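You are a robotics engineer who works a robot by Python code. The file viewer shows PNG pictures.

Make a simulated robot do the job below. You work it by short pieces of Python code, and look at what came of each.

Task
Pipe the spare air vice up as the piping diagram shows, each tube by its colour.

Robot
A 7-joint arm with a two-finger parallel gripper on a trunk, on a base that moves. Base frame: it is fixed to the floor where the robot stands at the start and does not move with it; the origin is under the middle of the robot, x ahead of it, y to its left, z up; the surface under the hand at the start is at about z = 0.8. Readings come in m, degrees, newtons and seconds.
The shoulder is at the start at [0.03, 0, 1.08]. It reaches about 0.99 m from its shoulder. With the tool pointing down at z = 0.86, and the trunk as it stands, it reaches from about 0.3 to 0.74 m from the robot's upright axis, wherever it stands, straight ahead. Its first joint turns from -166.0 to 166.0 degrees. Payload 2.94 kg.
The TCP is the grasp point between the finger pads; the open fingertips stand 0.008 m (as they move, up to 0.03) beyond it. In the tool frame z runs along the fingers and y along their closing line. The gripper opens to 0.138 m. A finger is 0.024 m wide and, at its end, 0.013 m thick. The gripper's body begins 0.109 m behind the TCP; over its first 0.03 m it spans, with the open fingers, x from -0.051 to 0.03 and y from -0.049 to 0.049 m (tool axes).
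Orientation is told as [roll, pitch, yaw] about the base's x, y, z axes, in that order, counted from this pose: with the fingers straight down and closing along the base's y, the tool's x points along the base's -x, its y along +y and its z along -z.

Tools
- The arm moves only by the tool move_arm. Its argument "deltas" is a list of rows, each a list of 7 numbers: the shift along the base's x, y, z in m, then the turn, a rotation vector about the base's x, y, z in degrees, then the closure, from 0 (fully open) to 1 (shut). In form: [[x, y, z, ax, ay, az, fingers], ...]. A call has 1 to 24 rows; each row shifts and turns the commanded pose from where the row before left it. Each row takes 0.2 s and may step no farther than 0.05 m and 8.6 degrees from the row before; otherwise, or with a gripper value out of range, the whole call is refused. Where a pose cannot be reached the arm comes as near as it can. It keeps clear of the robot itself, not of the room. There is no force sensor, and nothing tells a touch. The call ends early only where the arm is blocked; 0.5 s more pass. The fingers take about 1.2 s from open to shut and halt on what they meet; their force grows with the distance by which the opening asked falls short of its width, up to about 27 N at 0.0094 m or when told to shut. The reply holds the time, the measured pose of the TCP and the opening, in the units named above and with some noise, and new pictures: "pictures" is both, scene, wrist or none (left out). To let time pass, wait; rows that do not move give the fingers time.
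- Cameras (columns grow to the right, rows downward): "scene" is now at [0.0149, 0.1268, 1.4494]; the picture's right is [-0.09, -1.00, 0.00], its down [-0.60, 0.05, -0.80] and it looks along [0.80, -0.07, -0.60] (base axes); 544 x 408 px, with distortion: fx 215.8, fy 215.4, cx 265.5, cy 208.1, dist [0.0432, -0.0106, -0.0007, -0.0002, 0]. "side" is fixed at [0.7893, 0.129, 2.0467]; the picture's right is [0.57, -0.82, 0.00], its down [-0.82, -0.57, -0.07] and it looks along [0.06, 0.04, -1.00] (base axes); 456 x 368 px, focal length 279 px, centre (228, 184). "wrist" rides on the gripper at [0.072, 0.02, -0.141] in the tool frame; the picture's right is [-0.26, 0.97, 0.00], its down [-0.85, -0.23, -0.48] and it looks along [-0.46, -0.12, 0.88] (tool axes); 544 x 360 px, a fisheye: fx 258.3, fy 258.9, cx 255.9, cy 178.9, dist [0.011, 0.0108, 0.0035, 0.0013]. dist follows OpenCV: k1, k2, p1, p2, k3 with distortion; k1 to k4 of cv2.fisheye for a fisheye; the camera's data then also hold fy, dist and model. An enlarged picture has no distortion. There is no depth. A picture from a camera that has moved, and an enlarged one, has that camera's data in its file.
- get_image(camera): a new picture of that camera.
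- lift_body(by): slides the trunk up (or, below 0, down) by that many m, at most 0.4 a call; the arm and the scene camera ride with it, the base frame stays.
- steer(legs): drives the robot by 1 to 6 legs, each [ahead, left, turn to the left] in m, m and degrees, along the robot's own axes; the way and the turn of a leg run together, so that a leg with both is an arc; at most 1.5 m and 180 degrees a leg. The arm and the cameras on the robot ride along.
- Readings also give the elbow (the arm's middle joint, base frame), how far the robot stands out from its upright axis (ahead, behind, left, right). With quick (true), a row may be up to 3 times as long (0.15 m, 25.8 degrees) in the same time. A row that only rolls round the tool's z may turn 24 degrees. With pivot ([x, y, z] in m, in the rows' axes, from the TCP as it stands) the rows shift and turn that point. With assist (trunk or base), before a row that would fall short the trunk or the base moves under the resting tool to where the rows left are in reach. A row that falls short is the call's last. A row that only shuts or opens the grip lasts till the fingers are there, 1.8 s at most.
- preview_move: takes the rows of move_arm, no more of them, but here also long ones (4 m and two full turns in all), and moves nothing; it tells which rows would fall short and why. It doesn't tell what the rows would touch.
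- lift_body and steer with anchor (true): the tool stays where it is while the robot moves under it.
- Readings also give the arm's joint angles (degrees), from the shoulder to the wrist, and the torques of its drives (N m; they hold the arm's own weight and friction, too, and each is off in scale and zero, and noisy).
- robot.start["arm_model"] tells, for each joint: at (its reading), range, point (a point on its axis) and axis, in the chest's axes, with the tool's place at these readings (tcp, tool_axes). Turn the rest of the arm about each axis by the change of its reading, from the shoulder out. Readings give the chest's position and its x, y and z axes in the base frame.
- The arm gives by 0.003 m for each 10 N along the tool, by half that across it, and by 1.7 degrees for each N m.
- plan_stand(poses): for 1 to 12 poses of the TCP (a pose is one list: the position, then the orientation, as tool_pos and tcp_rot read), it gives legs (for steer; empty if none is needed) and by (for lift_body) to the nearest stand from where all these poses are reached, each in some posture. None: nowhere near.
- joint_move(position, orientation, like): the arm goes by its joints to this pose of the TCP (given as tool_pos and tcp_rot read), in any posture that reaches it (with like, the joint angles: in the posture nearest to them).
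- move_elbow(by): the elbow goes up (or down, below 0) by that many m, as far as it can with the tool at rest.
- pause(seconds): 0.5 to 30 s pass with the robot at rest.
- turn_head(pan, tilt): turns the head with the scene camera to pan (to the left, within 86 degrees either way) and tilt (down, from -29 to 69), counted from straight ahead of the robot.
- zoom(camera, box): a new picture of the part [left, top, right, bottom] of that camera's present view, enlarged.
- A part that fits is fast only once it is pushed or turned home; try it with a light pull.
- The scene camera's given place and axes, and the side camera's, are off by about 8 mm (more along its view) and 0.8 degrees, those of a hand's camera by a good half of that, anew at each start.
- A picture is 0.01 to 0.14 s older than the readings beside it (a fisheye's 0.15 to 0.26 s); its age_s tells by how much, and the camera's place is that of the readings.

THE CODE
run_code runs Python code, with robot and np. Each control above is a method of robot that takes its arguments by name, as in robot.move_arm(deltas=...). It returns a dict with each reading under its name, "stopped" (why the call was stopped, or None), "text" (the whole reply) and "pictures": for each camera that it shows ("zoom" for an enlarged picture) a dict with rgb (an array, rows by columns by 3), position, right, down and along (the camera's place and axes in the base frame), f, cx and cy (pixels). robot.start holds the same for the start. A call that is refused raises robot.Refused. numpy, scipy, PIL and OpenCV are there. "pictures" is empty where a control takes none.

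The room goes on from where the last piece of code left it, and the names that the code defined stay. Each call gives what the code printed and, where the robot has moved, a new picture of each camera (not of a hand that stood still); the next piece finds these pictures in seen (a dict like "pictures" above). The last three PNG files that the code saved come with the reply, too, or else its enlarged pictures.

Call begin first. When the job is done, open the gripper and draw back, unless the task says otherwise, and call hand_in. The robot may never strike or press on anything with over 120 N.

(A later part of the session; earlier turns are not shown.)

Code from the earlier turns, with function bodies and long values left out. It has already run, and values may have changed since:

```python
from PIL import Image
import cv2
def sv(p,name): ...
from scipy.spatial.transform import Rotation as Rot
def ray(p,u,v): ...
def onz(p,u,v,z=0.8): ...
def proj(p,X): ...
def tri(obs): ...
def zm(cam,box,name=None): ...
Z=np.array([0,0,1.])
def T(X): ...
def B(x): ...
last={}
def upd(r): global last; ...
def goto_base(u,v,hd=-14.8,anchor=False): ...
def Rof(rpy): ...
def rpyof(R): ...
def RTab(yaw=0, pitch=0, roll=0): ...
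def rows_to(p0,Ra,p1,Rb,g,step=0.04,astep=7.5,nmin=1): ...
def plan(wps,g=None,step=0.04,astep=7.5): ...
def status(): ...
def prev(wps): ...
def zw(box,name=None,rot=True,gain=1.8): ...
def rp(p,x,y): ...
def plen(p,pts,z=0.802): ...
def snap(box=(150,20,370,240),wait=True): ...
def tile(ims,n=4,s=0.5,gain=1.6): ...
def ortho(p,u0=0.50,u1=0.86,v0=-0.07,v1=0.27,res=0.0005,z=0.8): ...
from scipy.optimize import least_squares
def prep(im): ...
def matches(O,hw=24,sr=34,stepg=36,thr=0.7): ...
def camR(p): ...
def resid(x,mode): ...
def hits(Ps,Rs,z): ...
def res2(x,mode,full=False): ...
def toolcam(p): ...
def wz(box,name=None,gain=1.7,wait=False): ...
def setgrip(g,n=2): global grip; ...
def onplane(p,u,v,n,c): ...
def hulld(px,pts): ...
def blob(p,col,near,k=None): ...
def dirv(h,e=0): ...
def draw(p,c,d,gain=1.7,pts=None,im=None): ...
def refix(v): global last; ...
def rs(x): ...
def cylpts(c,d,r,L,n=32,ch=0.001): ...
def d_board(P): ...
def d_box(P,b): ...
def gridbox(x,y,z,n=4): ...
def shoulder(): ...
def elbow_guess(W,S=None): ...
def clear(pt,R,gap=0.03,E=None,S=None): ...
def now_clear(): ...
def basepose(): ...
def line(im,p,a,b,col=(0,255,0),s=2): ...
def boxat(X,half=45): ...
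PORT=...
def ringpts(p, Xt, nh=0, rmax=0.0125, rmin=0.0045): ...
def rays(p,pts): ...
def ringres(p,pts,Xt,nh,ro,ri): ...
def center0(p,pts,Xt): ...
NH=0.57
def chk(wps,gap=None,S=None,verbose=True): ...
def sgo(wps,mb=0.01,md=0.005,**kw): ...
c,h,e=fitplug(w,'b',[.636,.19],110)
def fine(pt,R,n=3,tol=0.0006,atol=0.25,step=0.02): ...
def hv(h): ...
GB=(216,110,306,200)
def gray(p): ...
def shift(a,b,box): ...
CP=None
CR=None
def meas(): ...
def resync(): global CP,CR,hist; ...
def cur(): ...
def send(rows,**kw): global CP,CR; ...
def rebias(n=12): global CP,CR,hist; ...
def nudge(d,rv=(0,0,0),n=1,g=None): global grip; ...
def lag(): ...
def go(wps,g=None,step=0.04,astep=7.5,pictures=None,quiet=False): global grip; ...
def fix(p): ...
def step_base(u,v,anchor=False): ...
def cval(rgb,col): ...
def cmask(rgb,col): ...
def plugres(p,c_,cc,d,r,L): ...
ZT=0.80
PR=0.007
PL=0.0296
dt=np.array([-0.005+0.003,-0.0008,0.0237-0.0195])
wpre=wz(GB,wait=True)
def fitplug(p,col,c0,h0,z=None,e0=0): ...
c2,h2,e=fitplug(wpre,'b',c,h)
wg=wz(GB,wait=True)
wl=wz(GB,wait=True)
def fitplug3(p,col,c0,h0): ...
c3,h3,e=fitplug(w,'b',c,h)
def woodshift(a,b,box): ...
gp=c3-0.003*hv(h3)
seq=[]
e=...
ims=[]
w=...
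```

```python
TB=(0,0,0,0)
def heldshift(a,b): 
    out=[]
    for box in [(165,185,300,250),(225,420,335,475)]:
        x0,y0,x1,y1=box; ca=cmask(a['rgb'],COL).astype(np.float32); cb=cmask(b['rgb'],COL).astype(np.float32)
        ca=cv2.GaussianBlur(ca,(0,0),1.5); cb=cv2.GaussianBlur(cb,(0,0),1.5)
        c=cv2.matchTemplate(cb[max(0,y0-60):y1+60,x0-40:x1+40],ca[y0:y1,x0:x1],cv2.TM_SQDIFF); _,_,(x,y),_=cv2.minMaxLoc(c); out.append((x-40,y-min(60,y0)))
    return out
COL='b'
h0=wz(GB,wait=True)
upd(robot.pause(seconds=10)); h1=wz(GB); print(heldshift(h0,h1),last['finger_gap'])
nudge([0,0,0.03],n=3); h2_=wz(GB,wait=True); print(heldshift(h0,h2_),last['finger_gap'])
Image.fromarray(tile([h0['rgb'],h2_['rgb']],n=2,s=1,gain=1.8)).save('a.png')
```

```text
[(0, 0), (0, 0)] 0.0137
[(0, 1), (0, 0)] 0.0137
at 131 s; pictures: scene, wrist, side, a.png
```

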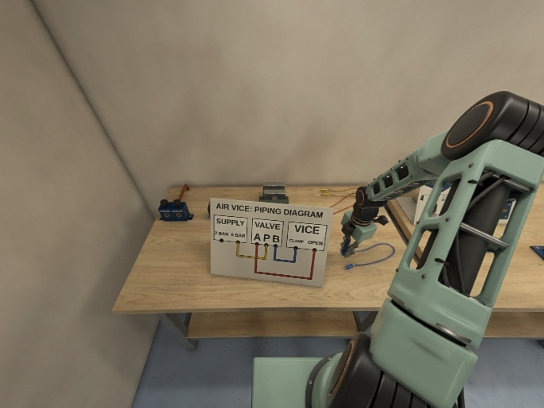

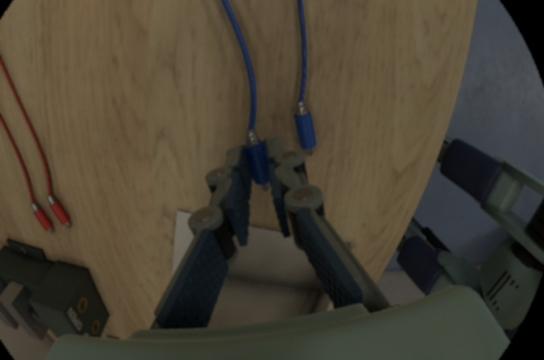

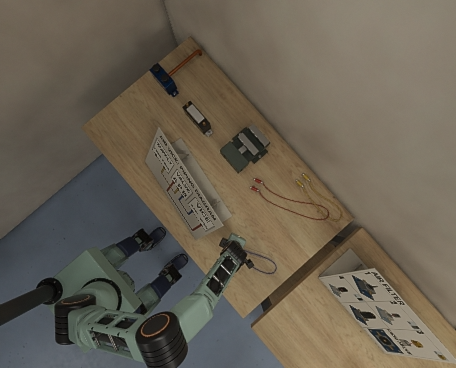

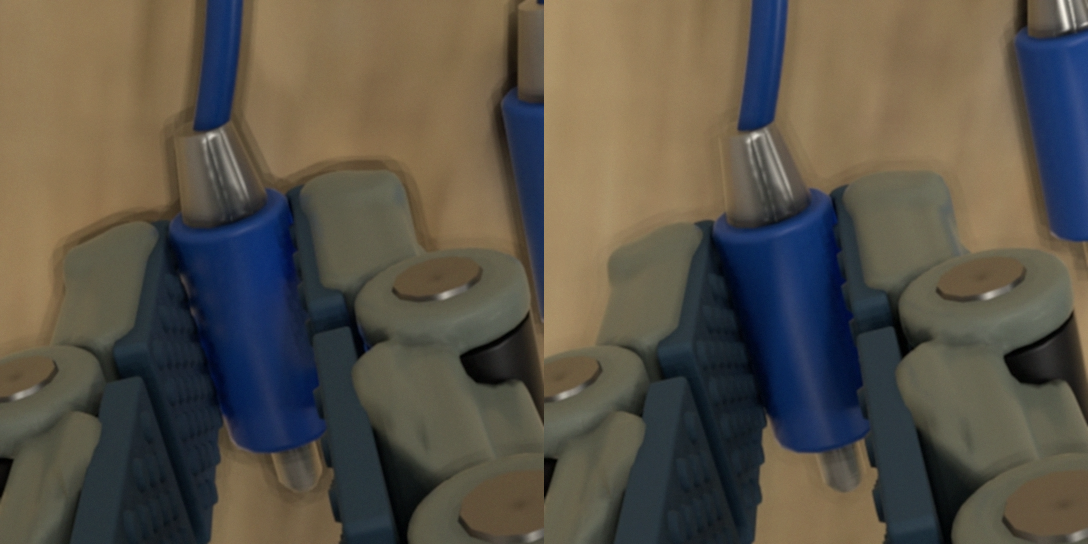

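```python
sgo([([0.70,0.15,0.91],RTab(90,0)),([0.80,0.17,0.90],RTab(40,0)),([0.805,0.32,0.885],RTab(15,0))],step=0.025,astep=6)
h2_=wz(GB,wait=True); print(heldshift(h0,h2_),last['finger_gap']); now_clear()
a=zm('side',[195,170,315,290],'b.png')
```

```text
tcp uvz [0.805 0.32  0.885] heading 15.0 toolz [-0.  0. -1.] gap 0.0141 q [5.1, 62.1, 2.7, 68.5, -3.1, 49.5, -16.6] elbow [0.5161 0.3303 1.3565] t 135.6
  read-cmd mm [ 0.1 -0.4 -1.1]
[(-1, 1), (2, -1)] 0.0141
clear now: board 0.019 cam; dev 0.061 fing; wrist dist 0.626
at 136 s; pictures: scene, wrist, side, b.png
```

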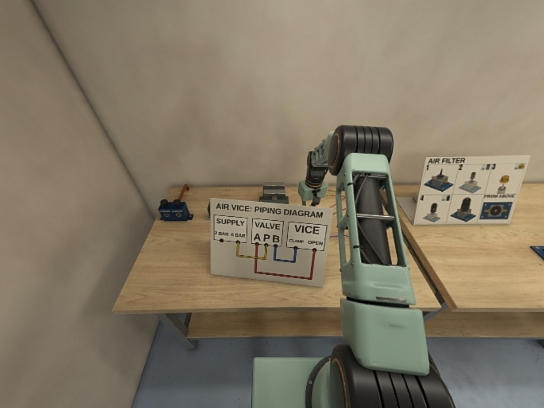

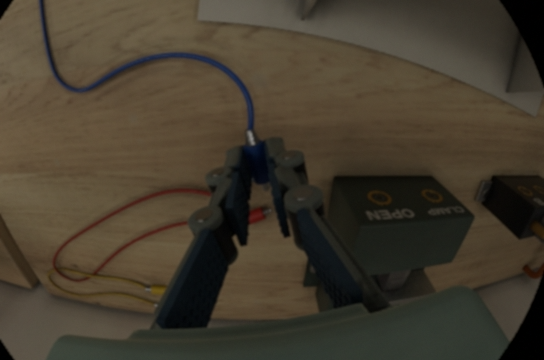

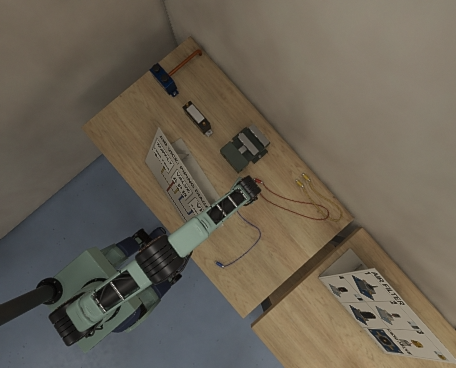

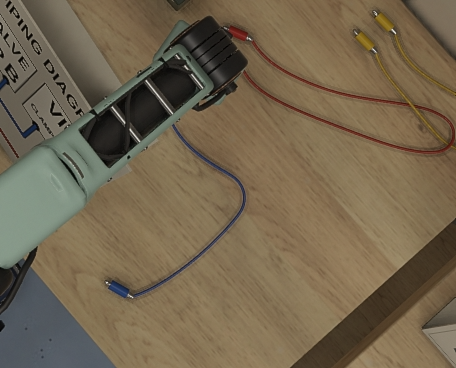

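```python
RO,RI=0.0111,0.0081
def fitport(ob,X0,free_r=True,nh=None):
    P=[ringpts(p,X0) for p in ob]
    def rs(x): return np.concatenate([ringres(p,pts,x[:3],x[3],x[4],x[5]) for p,pts in zip(ob,P) if pts is not None]+[np.array([(x[4]+x[5]-RO-RI)*1e3*(0.01 if free_r else 300)])])
    c0=np.mean([center0(p,pts,X0) for p,pts in zip(ob,P) if pts is not None],0)
    s=least_squares(rs,[*c0,NH,RO,RI],x_scale=[.001]*3+[1,.001,.001],loss='soft_l1',f_scale=0.3)
    s=least_squares(rs,s.x,x_scale=[.001]*3+[1,.001,.001],loss='cauchy',f_scale=0.08)
    return s.x,np.median(np.abs(s.fun))
def drawport(p,X,im=None,gain=2.0):
    if im is None: im=np.clip(p['rgb']*gain,0,255).astype(np.uint8).copy()
    t=np.linspace(0,2*np.pi,50)
    for r in (RO,RI):
        P=B(X)+r*(np.cos(t)[:,None]*dirv(NH+90)+np.sin(t)[:,None]*Z); cv2.polylines(im,[np.round(proj(p,P)*16).astype(np.int32)],True,(0,255,255),1,cv2.LINE_AA,4)
    return im
k='CLAMP'; ob=[]
sgo([([0.812,0.42,0.872],RTab(NH,0))],step=0.025)
for v_ in (0.40,0.4875,0.56):
    sgo([([0.812,v_,0.872],RTab(NH,0))],step=0.025,quiet=True,mb=0.005); ob.append(wz(boxat(PORT[k],35),wait=True))
sgo([([0.812,0.4875,0.872],RTab(NH,0))],step=0.025,quiet=True,mb=0.005); now_clear()
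x,e=fitport(ob,PORT[k]); print(x,e)
for o in ob: print(fitport([o],PORT[k],False))
Image.fromarray(tile([drawport(o,x[:3]) for o in ob],n=3,s=0.8,gain=1)).save('a.png')
a=zm('side',[195,170,315,290],'b.png')
```

```text
tcp uvz [0.812 0.42  0.872] heading 0.6 toolz [ 0.  0. -1.] gap 0.0141 q [-5.9, 64.5, -0.6, 65.5, 0.8, 49.7, 4.4] elbow [0.522  0.3938 1.3427] t 137.5
  read-cmd mm [ 1.2 -1.1  0.5]
clear now: board 0.016 cam; dev 0.022 fing; wrist dist 0.646
[0.8466 0.4879 0.8477 1.9893 0.0113 0.0083] 0.4376756845595118
(array([0.8465, 0.488 , 0.8471, 0.5395, 0.0111, 0.0081]), np.float64(0.048410680497008696))
(array([0.8467, 0.4877, 0.8477, 0.6398, 0.0111, 0.0081]), np.float64(0.04136736273506429))
(array([0.8468, 0.4875, 0.8483, 0.466 , 0.0111, 0.0081]), np.float64(0.04762797094353966))
at 143 s; pictures: scene, wrist, side, a.png, b.png
```

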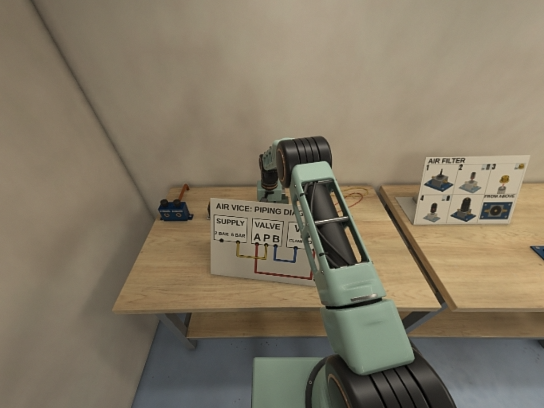

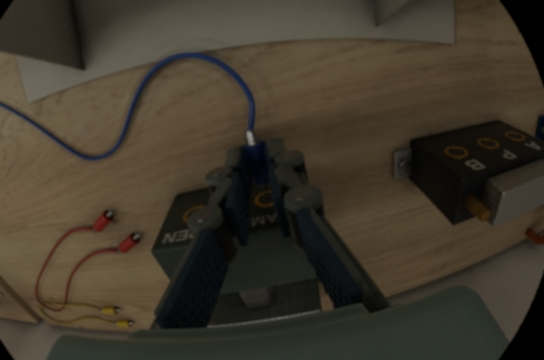

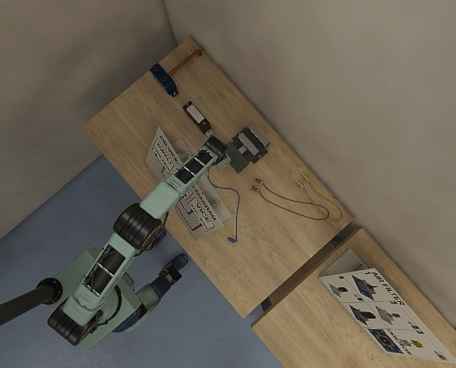

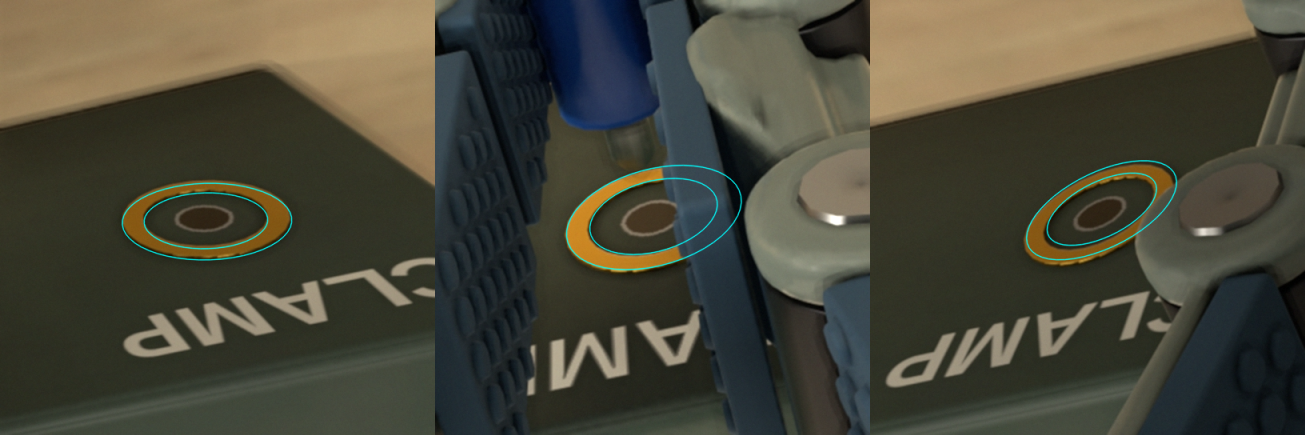

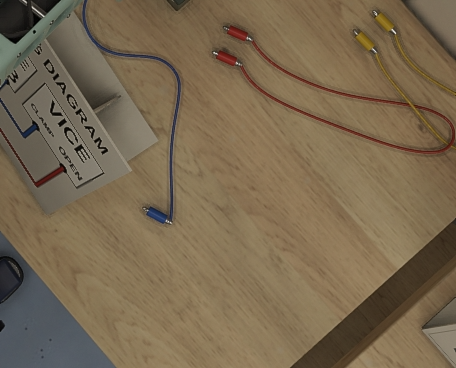

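```python
PORT['CLAMP']=np.array([0.8467,0.4877,0.8477])
def fitheld(p,col,z=0.0234,x0=-0.004):
    tcp=toolcam(p); c_=blob(tcp,col,np.array([x0,0,z]))
    def dd(a,e): a=np.radians(a); e=np.radians(e); return np.array([-np.cos(a)*np.cos(e),np.sin(a)*np.cos(e),-np.sin(e)])
    s=least_squares(lambda x:plugres(tcp,c_,np.array([x[0],x[1],z]),dd(x[2],0),PR,PL),[x0,0,0],x_scale=[.001,.001,1],loss='cauchy')
    s2=least_squares(lambda x:plugres(tcp,c_,np.array(x[:3]),dd(x[3],x[4]),PR,PL),[*s.x[:2],z,s.x[2],0],x_scale=[.001,.001,.001,1,1],loss='cauchy')
    print('held',s.x,np.median(np.abs(s.fun)).round(2),'free',s2.x,np.median(np.abs(s2.fun)).round(2))
    return np.array([s.x[0],s.x[1],z]),dd(s.x[2],0)
w=wz(GB,wait=True); hc,hd=fitheld(w,'b'); fitheld(h0,'b')
print('tip by eye',onplane(toolcam(h0),301,491,[0,0,1],.0234),'junction',onplane(toolcam(h0),209,128,[0,0,1],.0234))
NL=0.0095
tip=hc+hd*(PL/2+NL); print(tip)
def target(k,off,tip,R): return PORT[k]+hv(NH)*off-T(R@tip)
Ri=RTab(NH)
sgo([(target('CLAMP',-0.002,tip,Ri),Ri)],md=0.0)
NB=(236,160,286,210)
w2_=wz(NB,wait=True)
def drawtip(p,im):
    q=proj(p,CP+CR@tip)[0]; cv2.drawMarker(im,tuple(np.round(q).astype(int)),(0,255,0),cv2.MARKER_CROSS,15); return im
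Image.fromarray(np.hstack([draw(toolcam(w),hc,hd,gain=2.2),drawtip(w2_,drawport(w2_,PORT['CLAMP'],gain=2.6))])).save('a.png')
```

```text
held [-0.0029 -0.001   0.8978] 1.91 free [-0.0013 -0.0005  0.0194 -0.3224 -8.6177] 1.94
held [-0.0028 -0.0012 -3.852 ] 2.7 free [  0.0003  -0.0005   0.0162  -5.5425 -13.0724] 2.27
tip by eye [-0.0271 -0.0006  0.0234] junction [0.0213 0.0004 0.0234]
[-0.0272 -0.0006  0.0234]
tcp uvz [0.8175 0.488  0.8711] heading 0.6 toolz [ 0.  0. -1.] gap 0.0141 q [-11.8, 67.2, -0.6, 59.9, 1.1, 52.8, 10.2] elbow [0.5217 0.427  1.3277] t 144.4
  read-cmd mm [0.3 1.4 1.7]
at 145 s; pictures: scene, wrist, side, a.png
```

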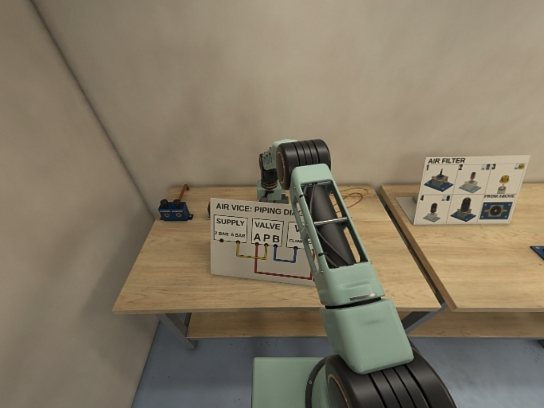

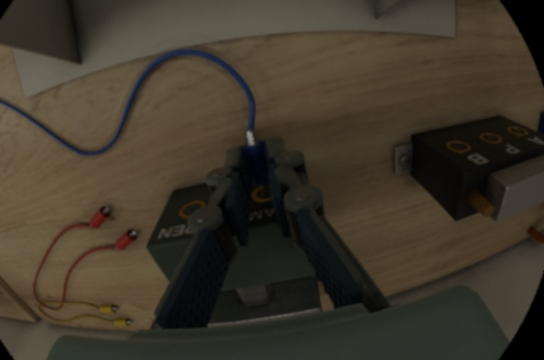

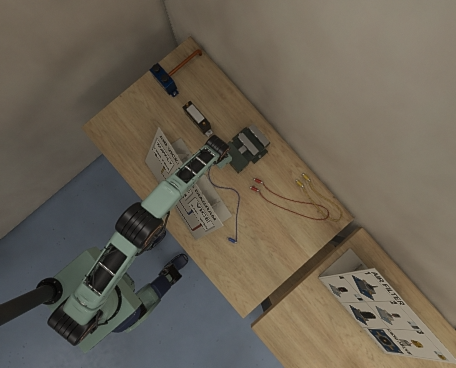

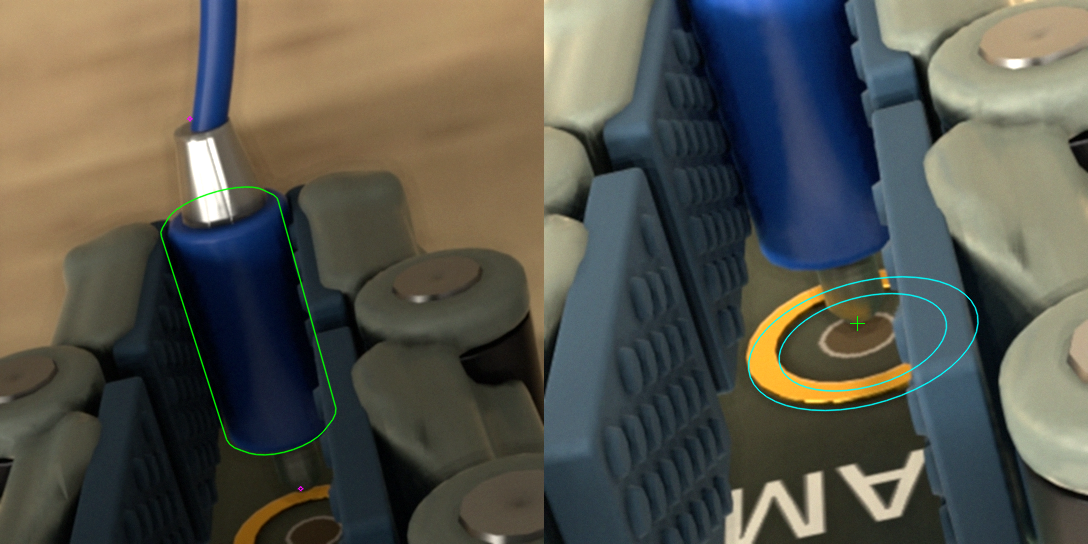

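```python
def portnow(p,X0,fixz=True):
    pts=ringpts(p,X0)
    if pts is None: return None
    f=lambda x:ringres(p,pts,[x[0],x[1],X0[2]],NH,RO,RI)
    s=least_squares(f,X0[:2],x_scale=.001,loss='soft_l1',f_scale=0.3); s=least_squares(f,s.x,x_scale=.001,loss='cauchy',f_scale=0.1)
    return np.array([*s.x,X0[2]])
def push(k,steps,ims,href,box=(221,125,301,205)):
    for d in steps:
        nudge(hv(NH)*d); p=wz(box,wait=True); ims.append(p['rgb']); X=portnow(p,PORT[k]); g_=wz(GB)
        print('tip depth %.1f'%((T(CP+CR@tip)-PORT[k])@hv(NH)*1000),'port app',None if X is None else ((X-PORT[k])*1000).round(1),'slip',heldshift(href,g_),'lag',lag(),last['finger_gap'],last['joint torques'])
print((portnow(w2_,PORT['CLAMP'])-PORT['CLAMP'])*1000)
href=wz(GB); ims=[]
push('CLAMP',[0.002]*4,ims,href)
Image.fromarray(tile(ims,n=2,s=0.9,gain=2.6)).save('a.png')
```

```text
[-0.9549 -0.0124  0.    ]
tip depth 0.0 port app [-0.8 -0.1  0. ] slip [(0, 0), (0, 0)] lag [-0.1  0.5  1.9] 0.0141 [0.5, -24.59, -0.86, -7.02, 0.03, 0.0, -0.01]
tip depth 2.0 port app [-0.6 -0.   0. ] slip [(0, 0), (0, -1)] lag [-0.2 -0.9  0.9] 0.0141 [0.37, -24.66, -0.82, -7.12, 0.01, 0.01, 0.02]
tip depth 4.0 port app [ 0.4 -0.1  0. ] slip [(0, 0), (0, 0)] lag [-1.2 -0.7  1.1] 0.0141 [0.89, -25.18, -1.28, -8.19, -0.06, -0.75, 0.02]
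tip depth 6.0 port app [0.5 1.3 0. ] slip [(0, 0), (0, 0)] lag [-3.  -0.6  1.1] 0.0141 [1.18, -25.23, -1.34, -8.91, -0.14, -1.55, 0.01]
at 149 s; pictures: scene, wrist, side, a.png
```

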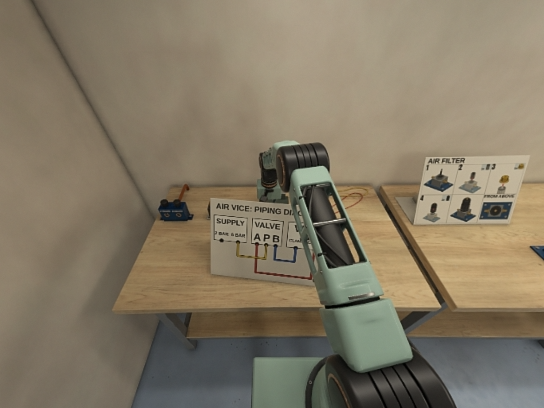

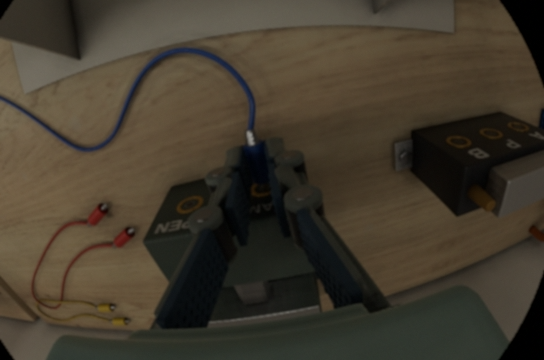

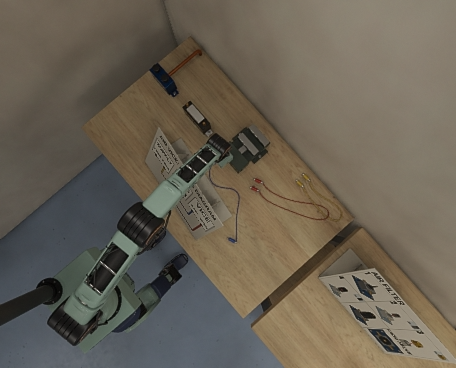

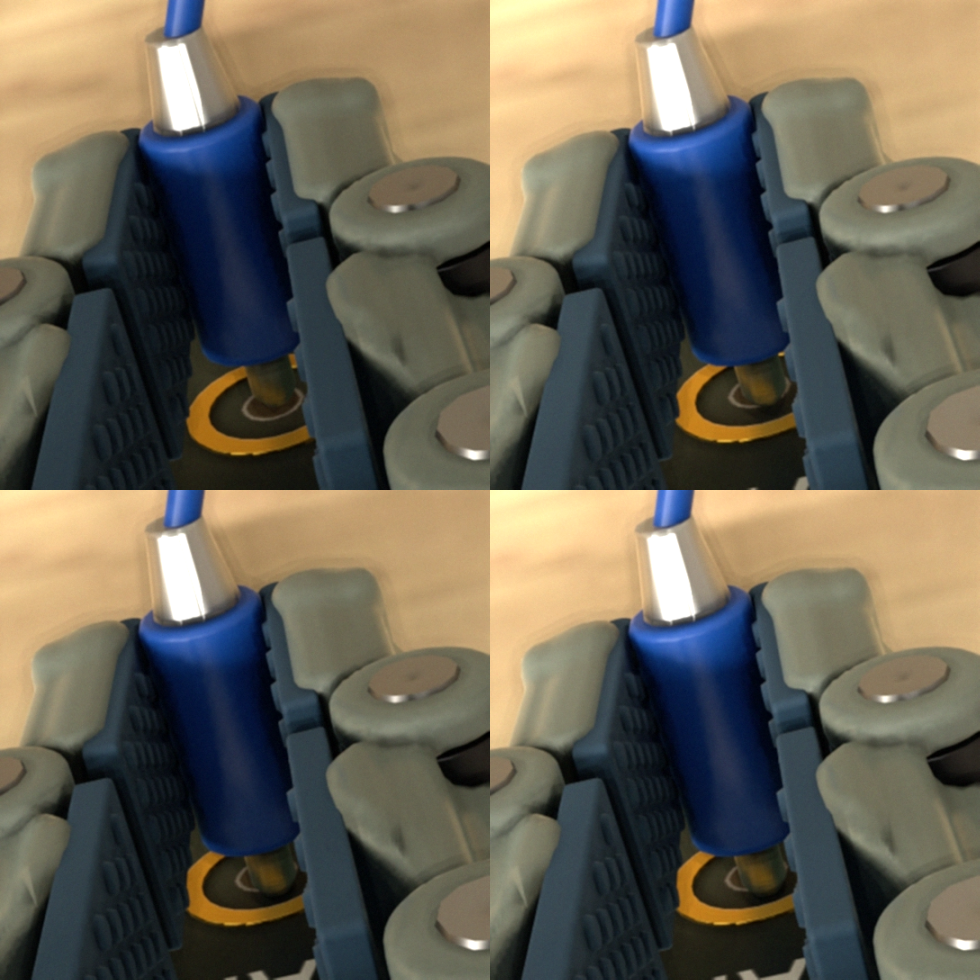

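```python
wc=wz(NB)
nudge(-hv(NH)*0.006); wd=wz(NB,wait=True)
nudge([0,-0.0005,-0.0017]); we=wz(NB,wait=True)
ims=[]
push('CLAMP',[0.002]*3,ims,href,NB)
Image.fromarray(tile([wc['rgb'],wd['rgb'],we['rgb']]+ims,n=3,s=0.8,gain=2.8)).save('a.png')
```

```text
tip depth 2.0 port app [-0.1  0.2  0. ] slip [(0, 0), (0, -1)] lag [-1.  -0.1  0.4] 0.0138 [0.31, -24.53, -0.83, -7.14, 0.03, 0.01, 0.0]
tip depth 4.0 port app [0.6 0.1 0. ] slip [(1, 1), (0, -2)] lag [-1.  -1.6  0. ] 0.014 [0.43, -25.87, -0.95, -7.95, 0.03, -0.32, 0.0]
tip depth 6.0 port app [2.  0.2 0. ] slip [(1, 1), (0, -2)] lag [-0.8 -0.3  0.2] 0.014 [0.78, -26.79, -1.08, -8.8, -0.06, -0.98, 0.0]
at 154 s; pictures: scene, wrist, side, a.png
```

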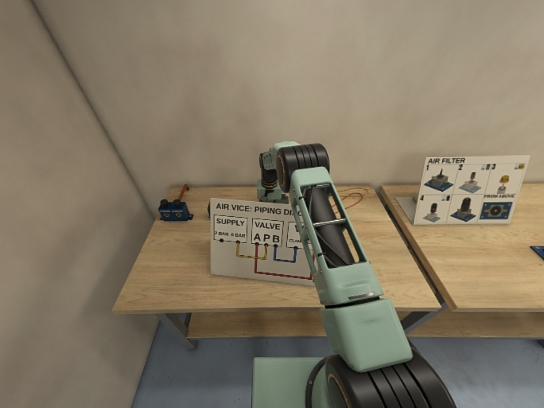

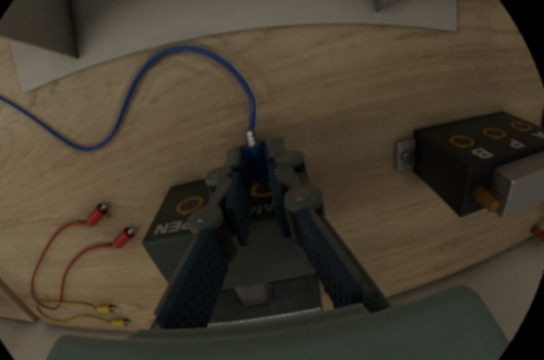

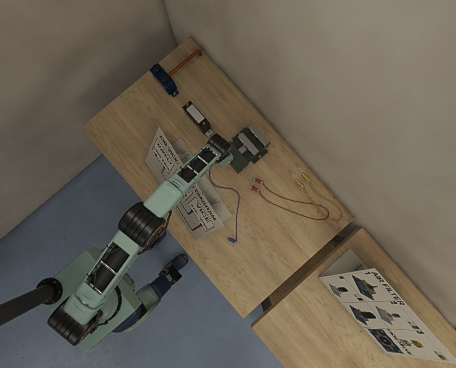

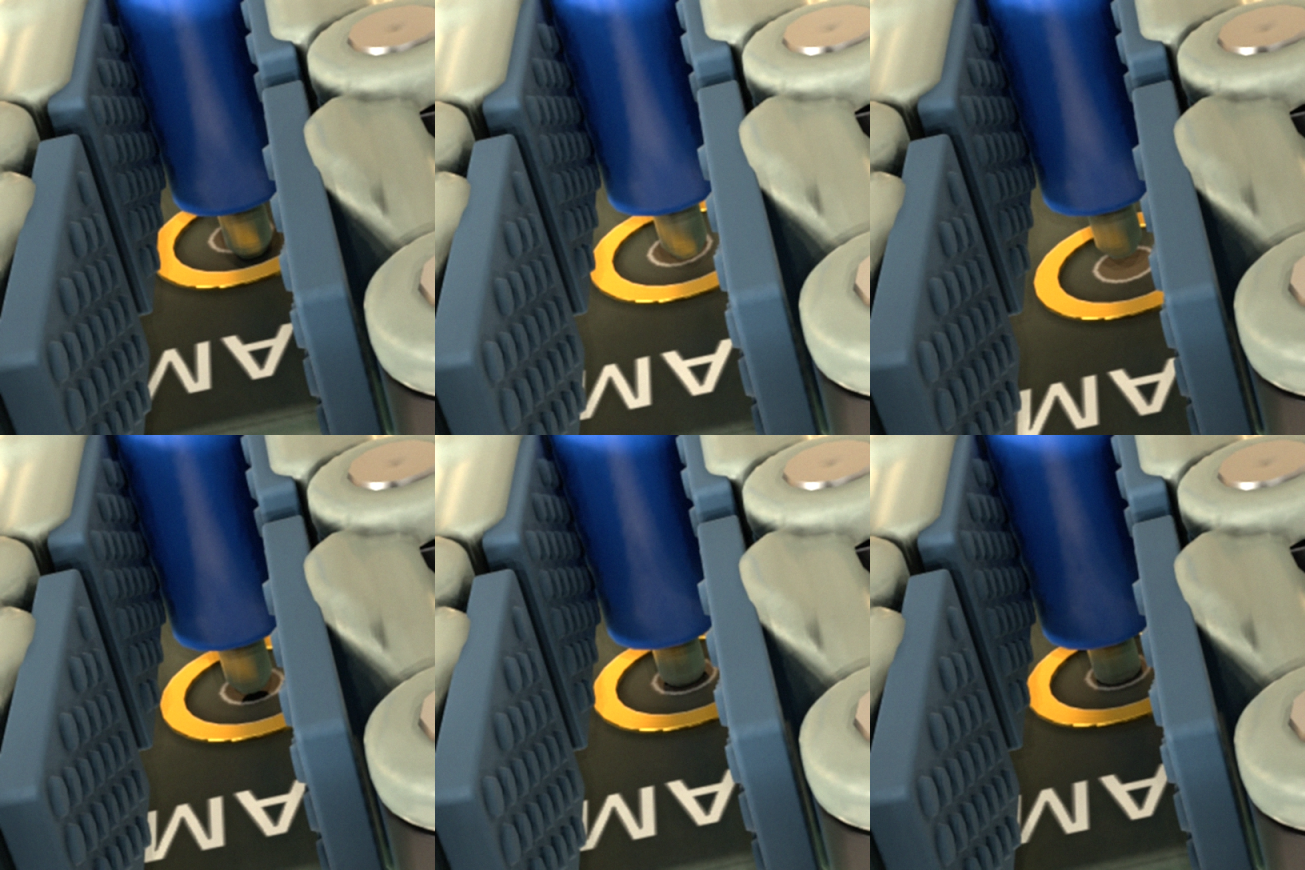

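```python
nudge([0,0,-0.0004]); ims=[]
for i in range(6):
    push('CLAMP',[0.002],ims,href,(221,135,301,215))
    if last['joint torques'][5]<-4.5: break
Image.fromarray(tile(ims,n=3,s=0.8,gain=2.6)).save('a.png')
```

```text
tip depth 8.0 port app [2.5 0.4 0. ] slip [(1, 1), (0, -2)] lag [-3.3 -0.5  1.5] 0.014 [0.73, -27.65, -1.21, -9.73, -0.09, -1.66, -0.01]
tip depth 10.0 port app [3.4 0.4 0. ] slip [(1, 1), (0, -2)] lag [-2.8 -0.3  0.7] 0.014 [1.05, -26.98, -1.49, -10.27, -0.14, -2.39, -0.04]
tip depth 12.0 port app [5.  0.5 0. ] slip [(1, 1), (0, -2)] lag [-4.3 -0.3  0.7] 0.014 [1.09, -27.41, -1.7, -10.96, -0.21, -3.04, -0.02]
tip depth 14.0 port app [6.3 0.5 0. ] slip [(1, 1), (0, -2)] lag [-6.4 -2.   1.1] 0.014 [1.55, -27.68, -1.71, -11.84, -0.25, -3.73, -0.03]
tip depth 16.0 port app [7.7 0.6 0. ] slip [(1, 1), (1, -2)] lag [-7.6 -1.2  0.6] 0.014 [1.63, -28.84, -1.97, -12.59, -0.33, -4.55, 0.01]
at 159 s; pictures: scene, wrist, side, a.png
```

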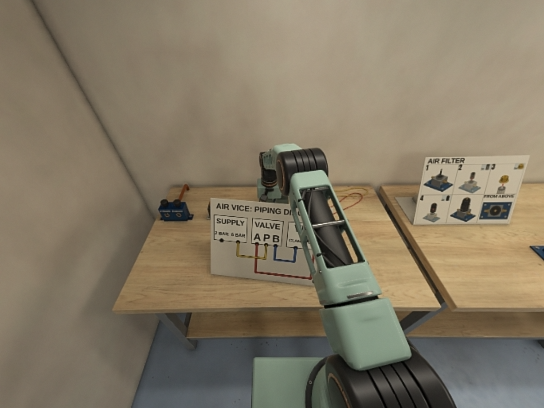

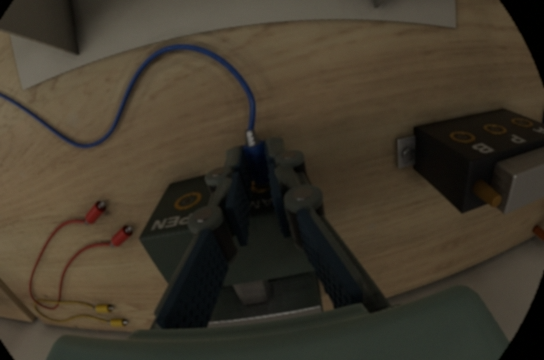

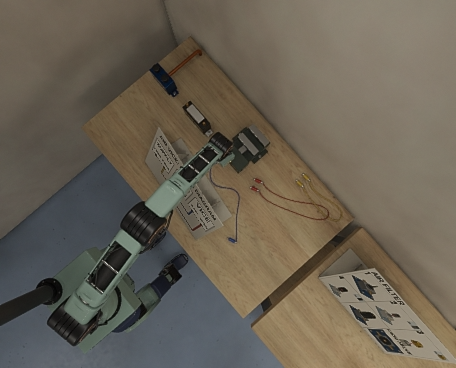

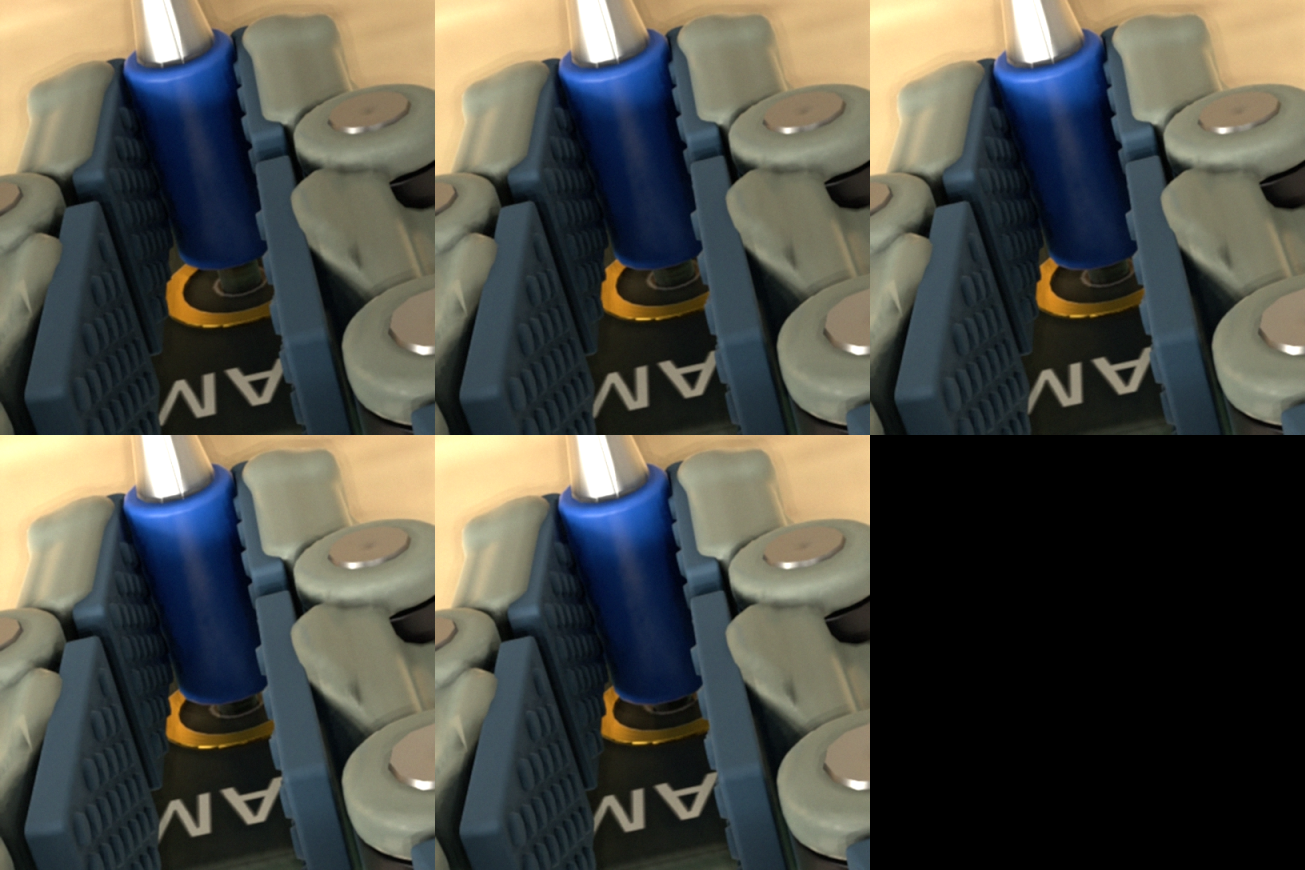

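```python
ims=[]
for i in range(6):
    push('CLAMP',[0.002],ims,href,(236,160,286,210)); print(last['tcp_rot'])
    if last['joint torques'][5]<-7.5: break
Image.fromarray(tile(ims,n=3,s=0.8,gain=3.0)).save('a.png')
a=zm('side',[215,140,255,175],'b.png')
```

```text
tip depth 18.0 port app [16.1 -7.2  0. ] slip [(1, 1), (0, 0)] lag [-7.4 -0.   1. ] 0.014 [1.46, -28.76, -1.68, -12.02, -0.25, -3.64, -0.03]
[0.2, 0.7, -14.2]
tip depth 20.0 port app [17.8 -7.4  0. ] slip [(1, 1), (-2, -2)] lag [-7.1 -0.4  0.6] 0.014 [1.69, -29.97, -1.95, -12.95, -0.34, -4.41, 0.0]
[0.2, 0.9, -14.2]
tip depth 22.0 port app [10.3  2.7  0. ] slip [(0, -4), (-1, -10)] lag [-8.3 -1.4  1. ] 0.014 [1.82, -30.24, -2.31, -13.93, -0.42, -5.17, 0.0]
[0.2, 1.1, -14.2]
tip depth 24.0 port app [-8.8 -9.7  0. ] slip [(-3, -20), (-8, -25)] lag [-8.7 -0.5  0.4] 0.0137 [1.93, -31.31, -2.12, -14.16, -0.48, -5.51, -0.02]
[0.1, 1.2, -14.4]
tip depth 26.0 port app [ -5.5 -10.1   0. ] slip [(-4, -20), (-7, -25)] lag [-10.6  -0.5   0.4] 0.0137 [2.32, -32.14, -2.65, -15.61, -0.58, -6.69, -0.05]
[0.1, 1.2, -14.4]
!! [-0.0126 -0.0005  0.0004] time_s: 164.1
tool_pos: [0.9317, 0.2579, 0.8694]
tcp_rot: [0.1, 1.2, -14.4]
finger_gap: 0.0137
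joint angles: [-11.2, 73.0, -0.5, 48.6, 1.1, 59.7, 9.9]
joint torques: [2.85, -33.03, -2.78, -17.01, -0.66, -7.9, -0.05]
elbow: [0.6234, 0.2779, 1.2921]
joints allow a turn about the tool's z of: [180.0, -200.0]
trunk travel left (down, up): [-0.44, 0.014]
robot x, y, heading: [0.2455, 0.3084, -15.0]
stands out: [0.734, 0.283, 0.283, 0.283]
chest position: [0.2382, 0.3086, 1.2191]
chest axes: [[0.9664, -0.2572, 0.0029], [0.2572, 0.9664, 0.0003], [-0.0029, 0.0005, 1.0]]
head pan, tilt: [0.1, 45.0]
tip depth 14.9 port app [1.6 1.8 0. ] slip [(-4, -20), (-6, -25)] lag [0. 0. 0.] 0.0137 [2.41, -33.05, -2.99, -17.47, -0.68, -7.9, -0.03]
[0.1, 1.2, -14.4]
at 165 s; pictures: scene, wrist, side, a.png, b.png
```

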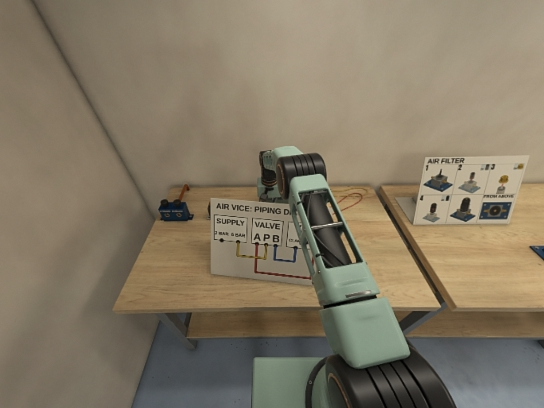

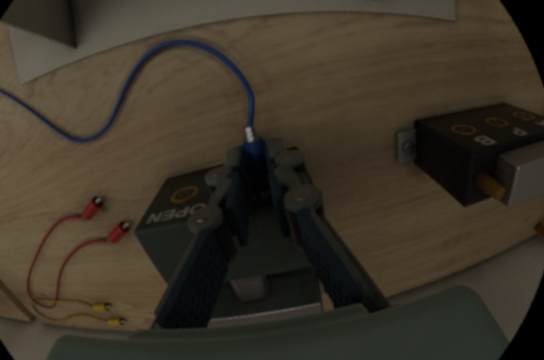

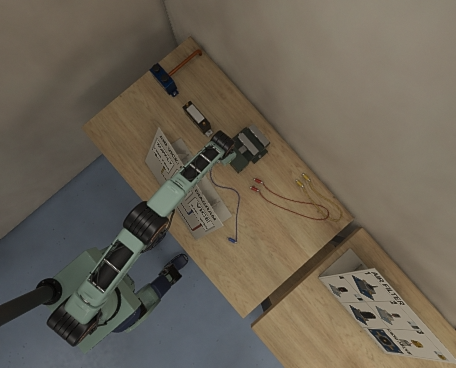

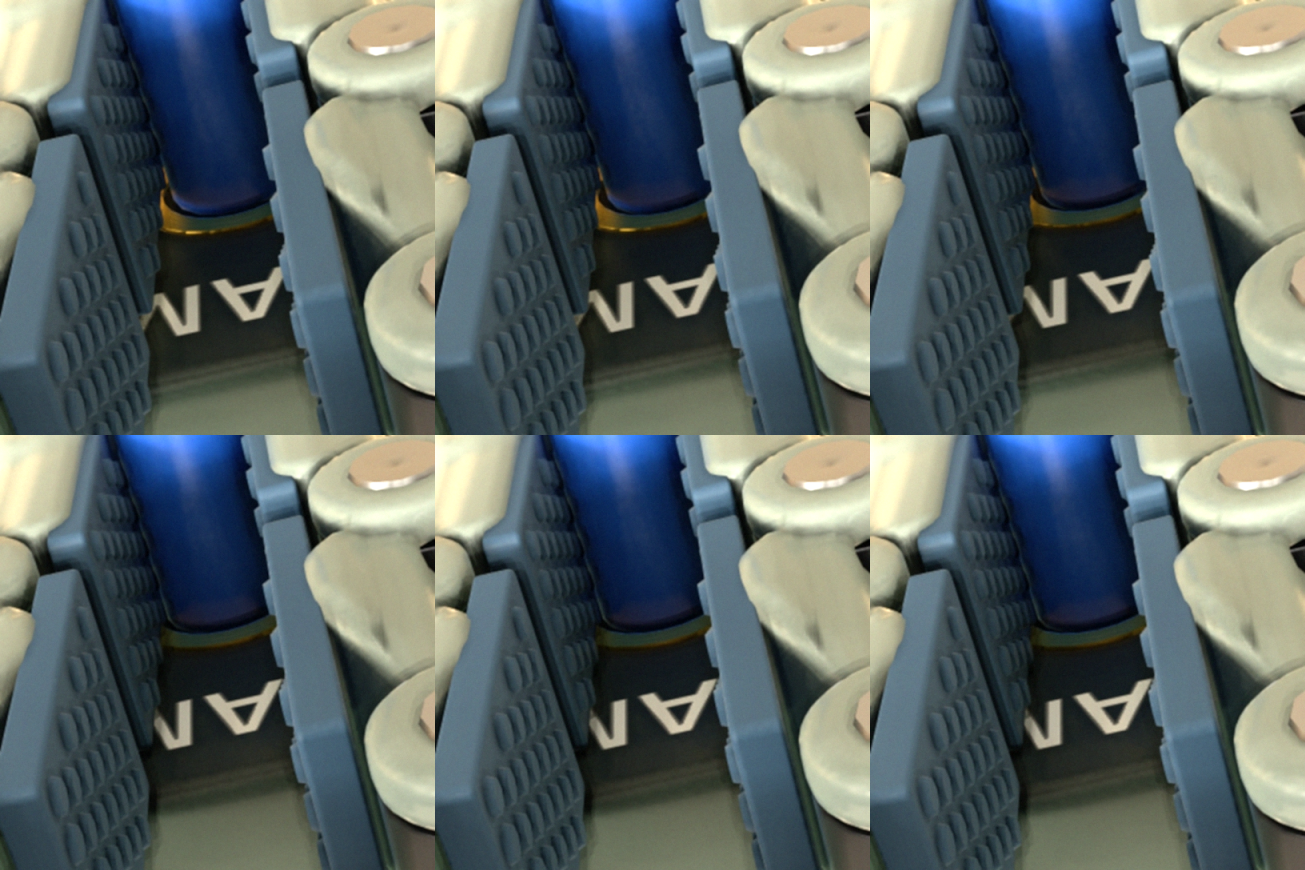

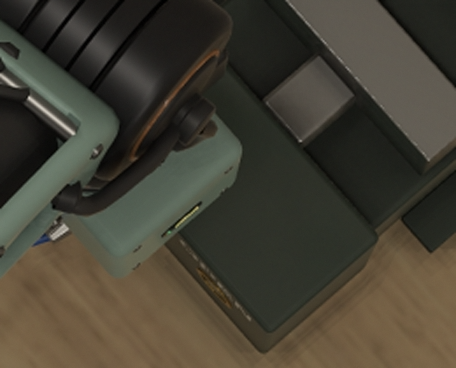

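```python
CR=Ri.copy(); CP=B(target('CLAMP',0.028,tip,Ri)+[0,-0.0005,-0.0021]); hist=[]
def send(rows,**kw):
    global CP,CR
    r=upd(robot.move_arm(deltas=rows,**kw))
    for w in rows:
        CP=CP+np.array(w[:3]); CR=Rot.from_rotvec(w[3:6],degrees=True).as_matrix()@CR
    p,R=meas(); e=p-CP; ea=Rot.from_matrix(R@CR.T).as_rotvec()
    if r.get('stopped') or np.linalg.norm(e)>0.02 or 'short' in r['text'] or 'block' in r['text']:
        print('!!',T(e),r['text']); resync()
    elif np.abs(np.array(rows)[:,:6]).sum()>0 and np.linalg.norm(e)<0.004: hist.append((e,ea))
    return r
href=wz(GB); ims=[]
for d in (-0.008,-0.004,-0.002,-0.002,-0.002):
    nudge(hv(NH)*d); p=wz(NB,wait=True); ims.append(p['rgb']); print('%.1f'%((T(CP+CR@tip)-PORT['CLAMP'])@hv(NH)*1000),lag(),heldshift(href,wz(GB)),last['joint torques'])
    if last['joint torques'][5]>1.2: break
Image.fromarray(tile(ims,n=3,s=0.8,gain=3.0)).save('a.png')
```

```text
20.0 [-4.7 -0.4  0.2] [(0, -1), (7, 3)] [1.28, -28.64, -1.53, -11.66, -0.27, -2.97, 0.02]
16.0 [-0.9 -0.4  0.1] [(0, -1), (1, 4)] [0.73, -27.4, -1.14, -9.41, -0.04, -0.85, 0.0]
14.0 [ 0.3 -0.2 -1.5] [(0, -1), (5, 6)] [0.11, -25.88, -0.75, -6.93, 0.11, 0.66, 0.0]
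12.0 [ 2.2 -0.3 -1.6] [(0, -1), (7, 5)] [-0.23, -24.85, -0.36, -5.79, 0.22, 1.74, 0.03]
at 168 s; pictures: scene, wrist, side, a.png
```

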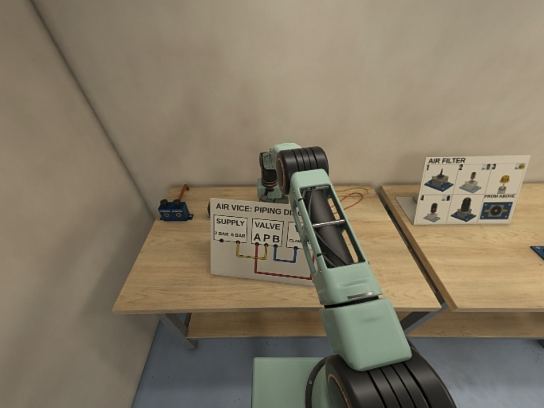

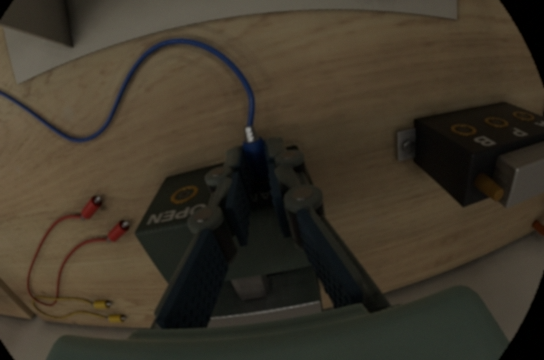

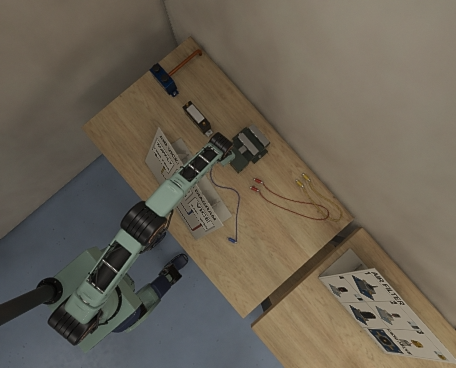

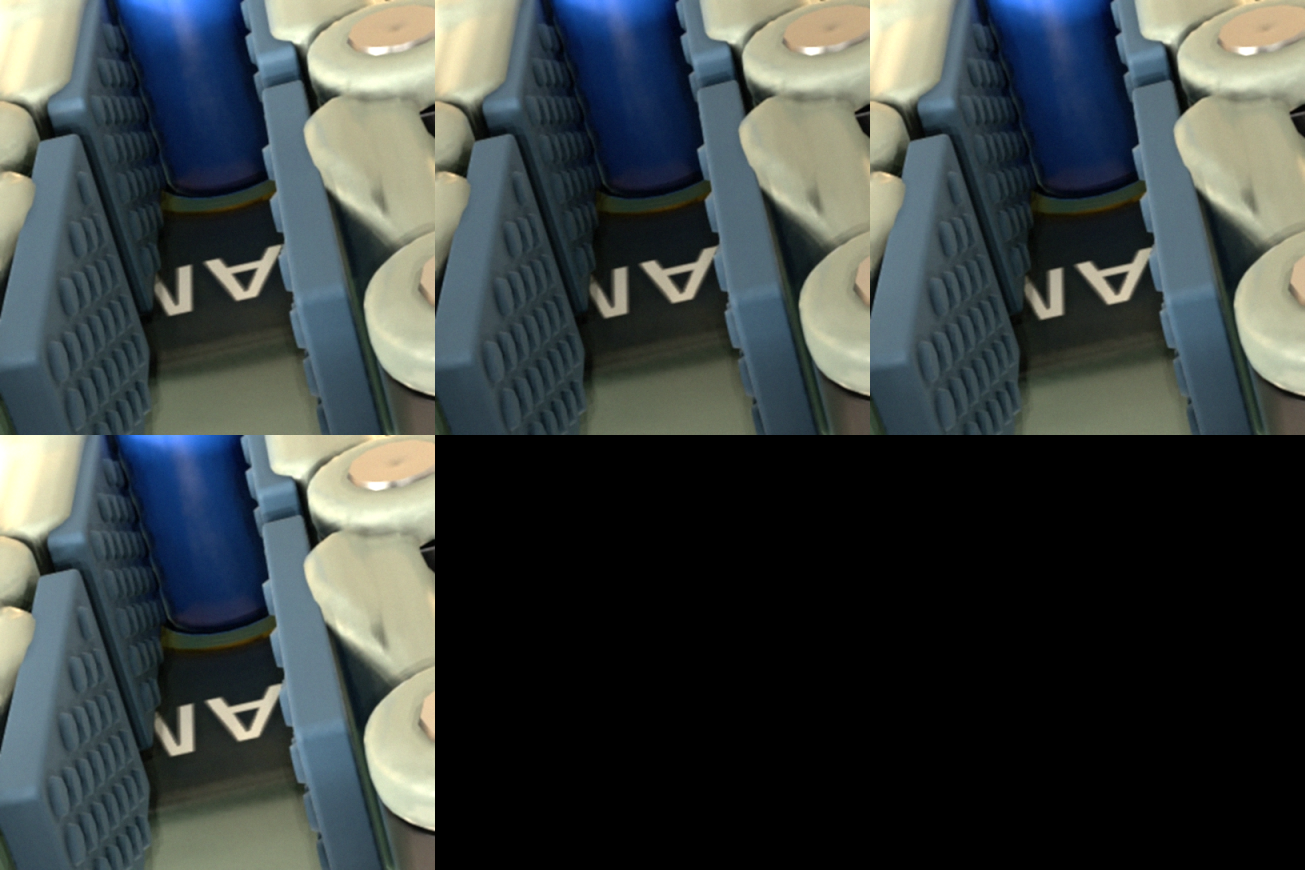

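```python
def release(k):
    setgrip(0.82,2); p=T(CP); sgo([(p+[-0.006,0,0],None),([p[0]-0.006,p[1],0.897],None)],md=-1,mb=0.005,step=0.015)
nudge(hv(NH)*0.0025); print(last['joint torques'])
release('CLAMP')
w=wz(boxat(PORT['CLAMP']-[0.02,0,0],45),'a.png',gain=2.2,wait=True)
sgo([([0.822,0.40,0.90],RTab(20,0)),([0.80,0.20,0.93],RTab(60,0)),([0.74,0.15,0.93],RTab(100,0))]); rebias()
zb=zm('side',[195,170,315,290],'b.png')
```

```text
[0.3, -26.26, -0.47, -7.27, 0.17, 0.87, -0.04]
tcp uvz [0.828  0.4877 0.897 ] heading 0.6 toolz [ 0.  0. -1.] gap 0.0247 q [-11.6, 66.2, -0.7, 57.2, 1.0, 56.3, 10.1] elbow [0.5238 0.4259 1.334 ] t 170.6
  read-cmd mm [-0.7 -0.5  0.3]
[0.822 0.4   0.9  ] board 0.025 cam; dev 0.004 fing; wrist dist 0.640
[0.8  0.2  0.93] board 0.028 cam; dev 0.018 fing; wrist dist 0.635
[0.74 0.15 0.93] board 0.066 body; dev 0.195 fing; wrist dist 0.593
Traceback (most recent call last):
  File "code43", line 7, in <module>
    sgo([([0.822,0.40,0.90],RTab(20,0)),([0.80,0.20,0.93],RTab(60,0)),([0.74,0.15,0.93],RTab(100,0))]); rebias()
    ~~~^^^^^^^^^^^^^^^^^^^^^^^^^^^^^^^^^^^^^^^^^^^^^^^^^^^^^^^^^^^^^^^^^^^^^^^^^^^^^^^^^^^^^^^^^^^^^^^
  File "code27", line 16, in sgo
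    chk(wps); raise RuntimeError('too close')
              ^^^^^^^^^^^^^^^^^^^^^^^^^^^^^^^
RuntimeError: too close
at 171 s; pictures: scene, wrist, side, a.png
```

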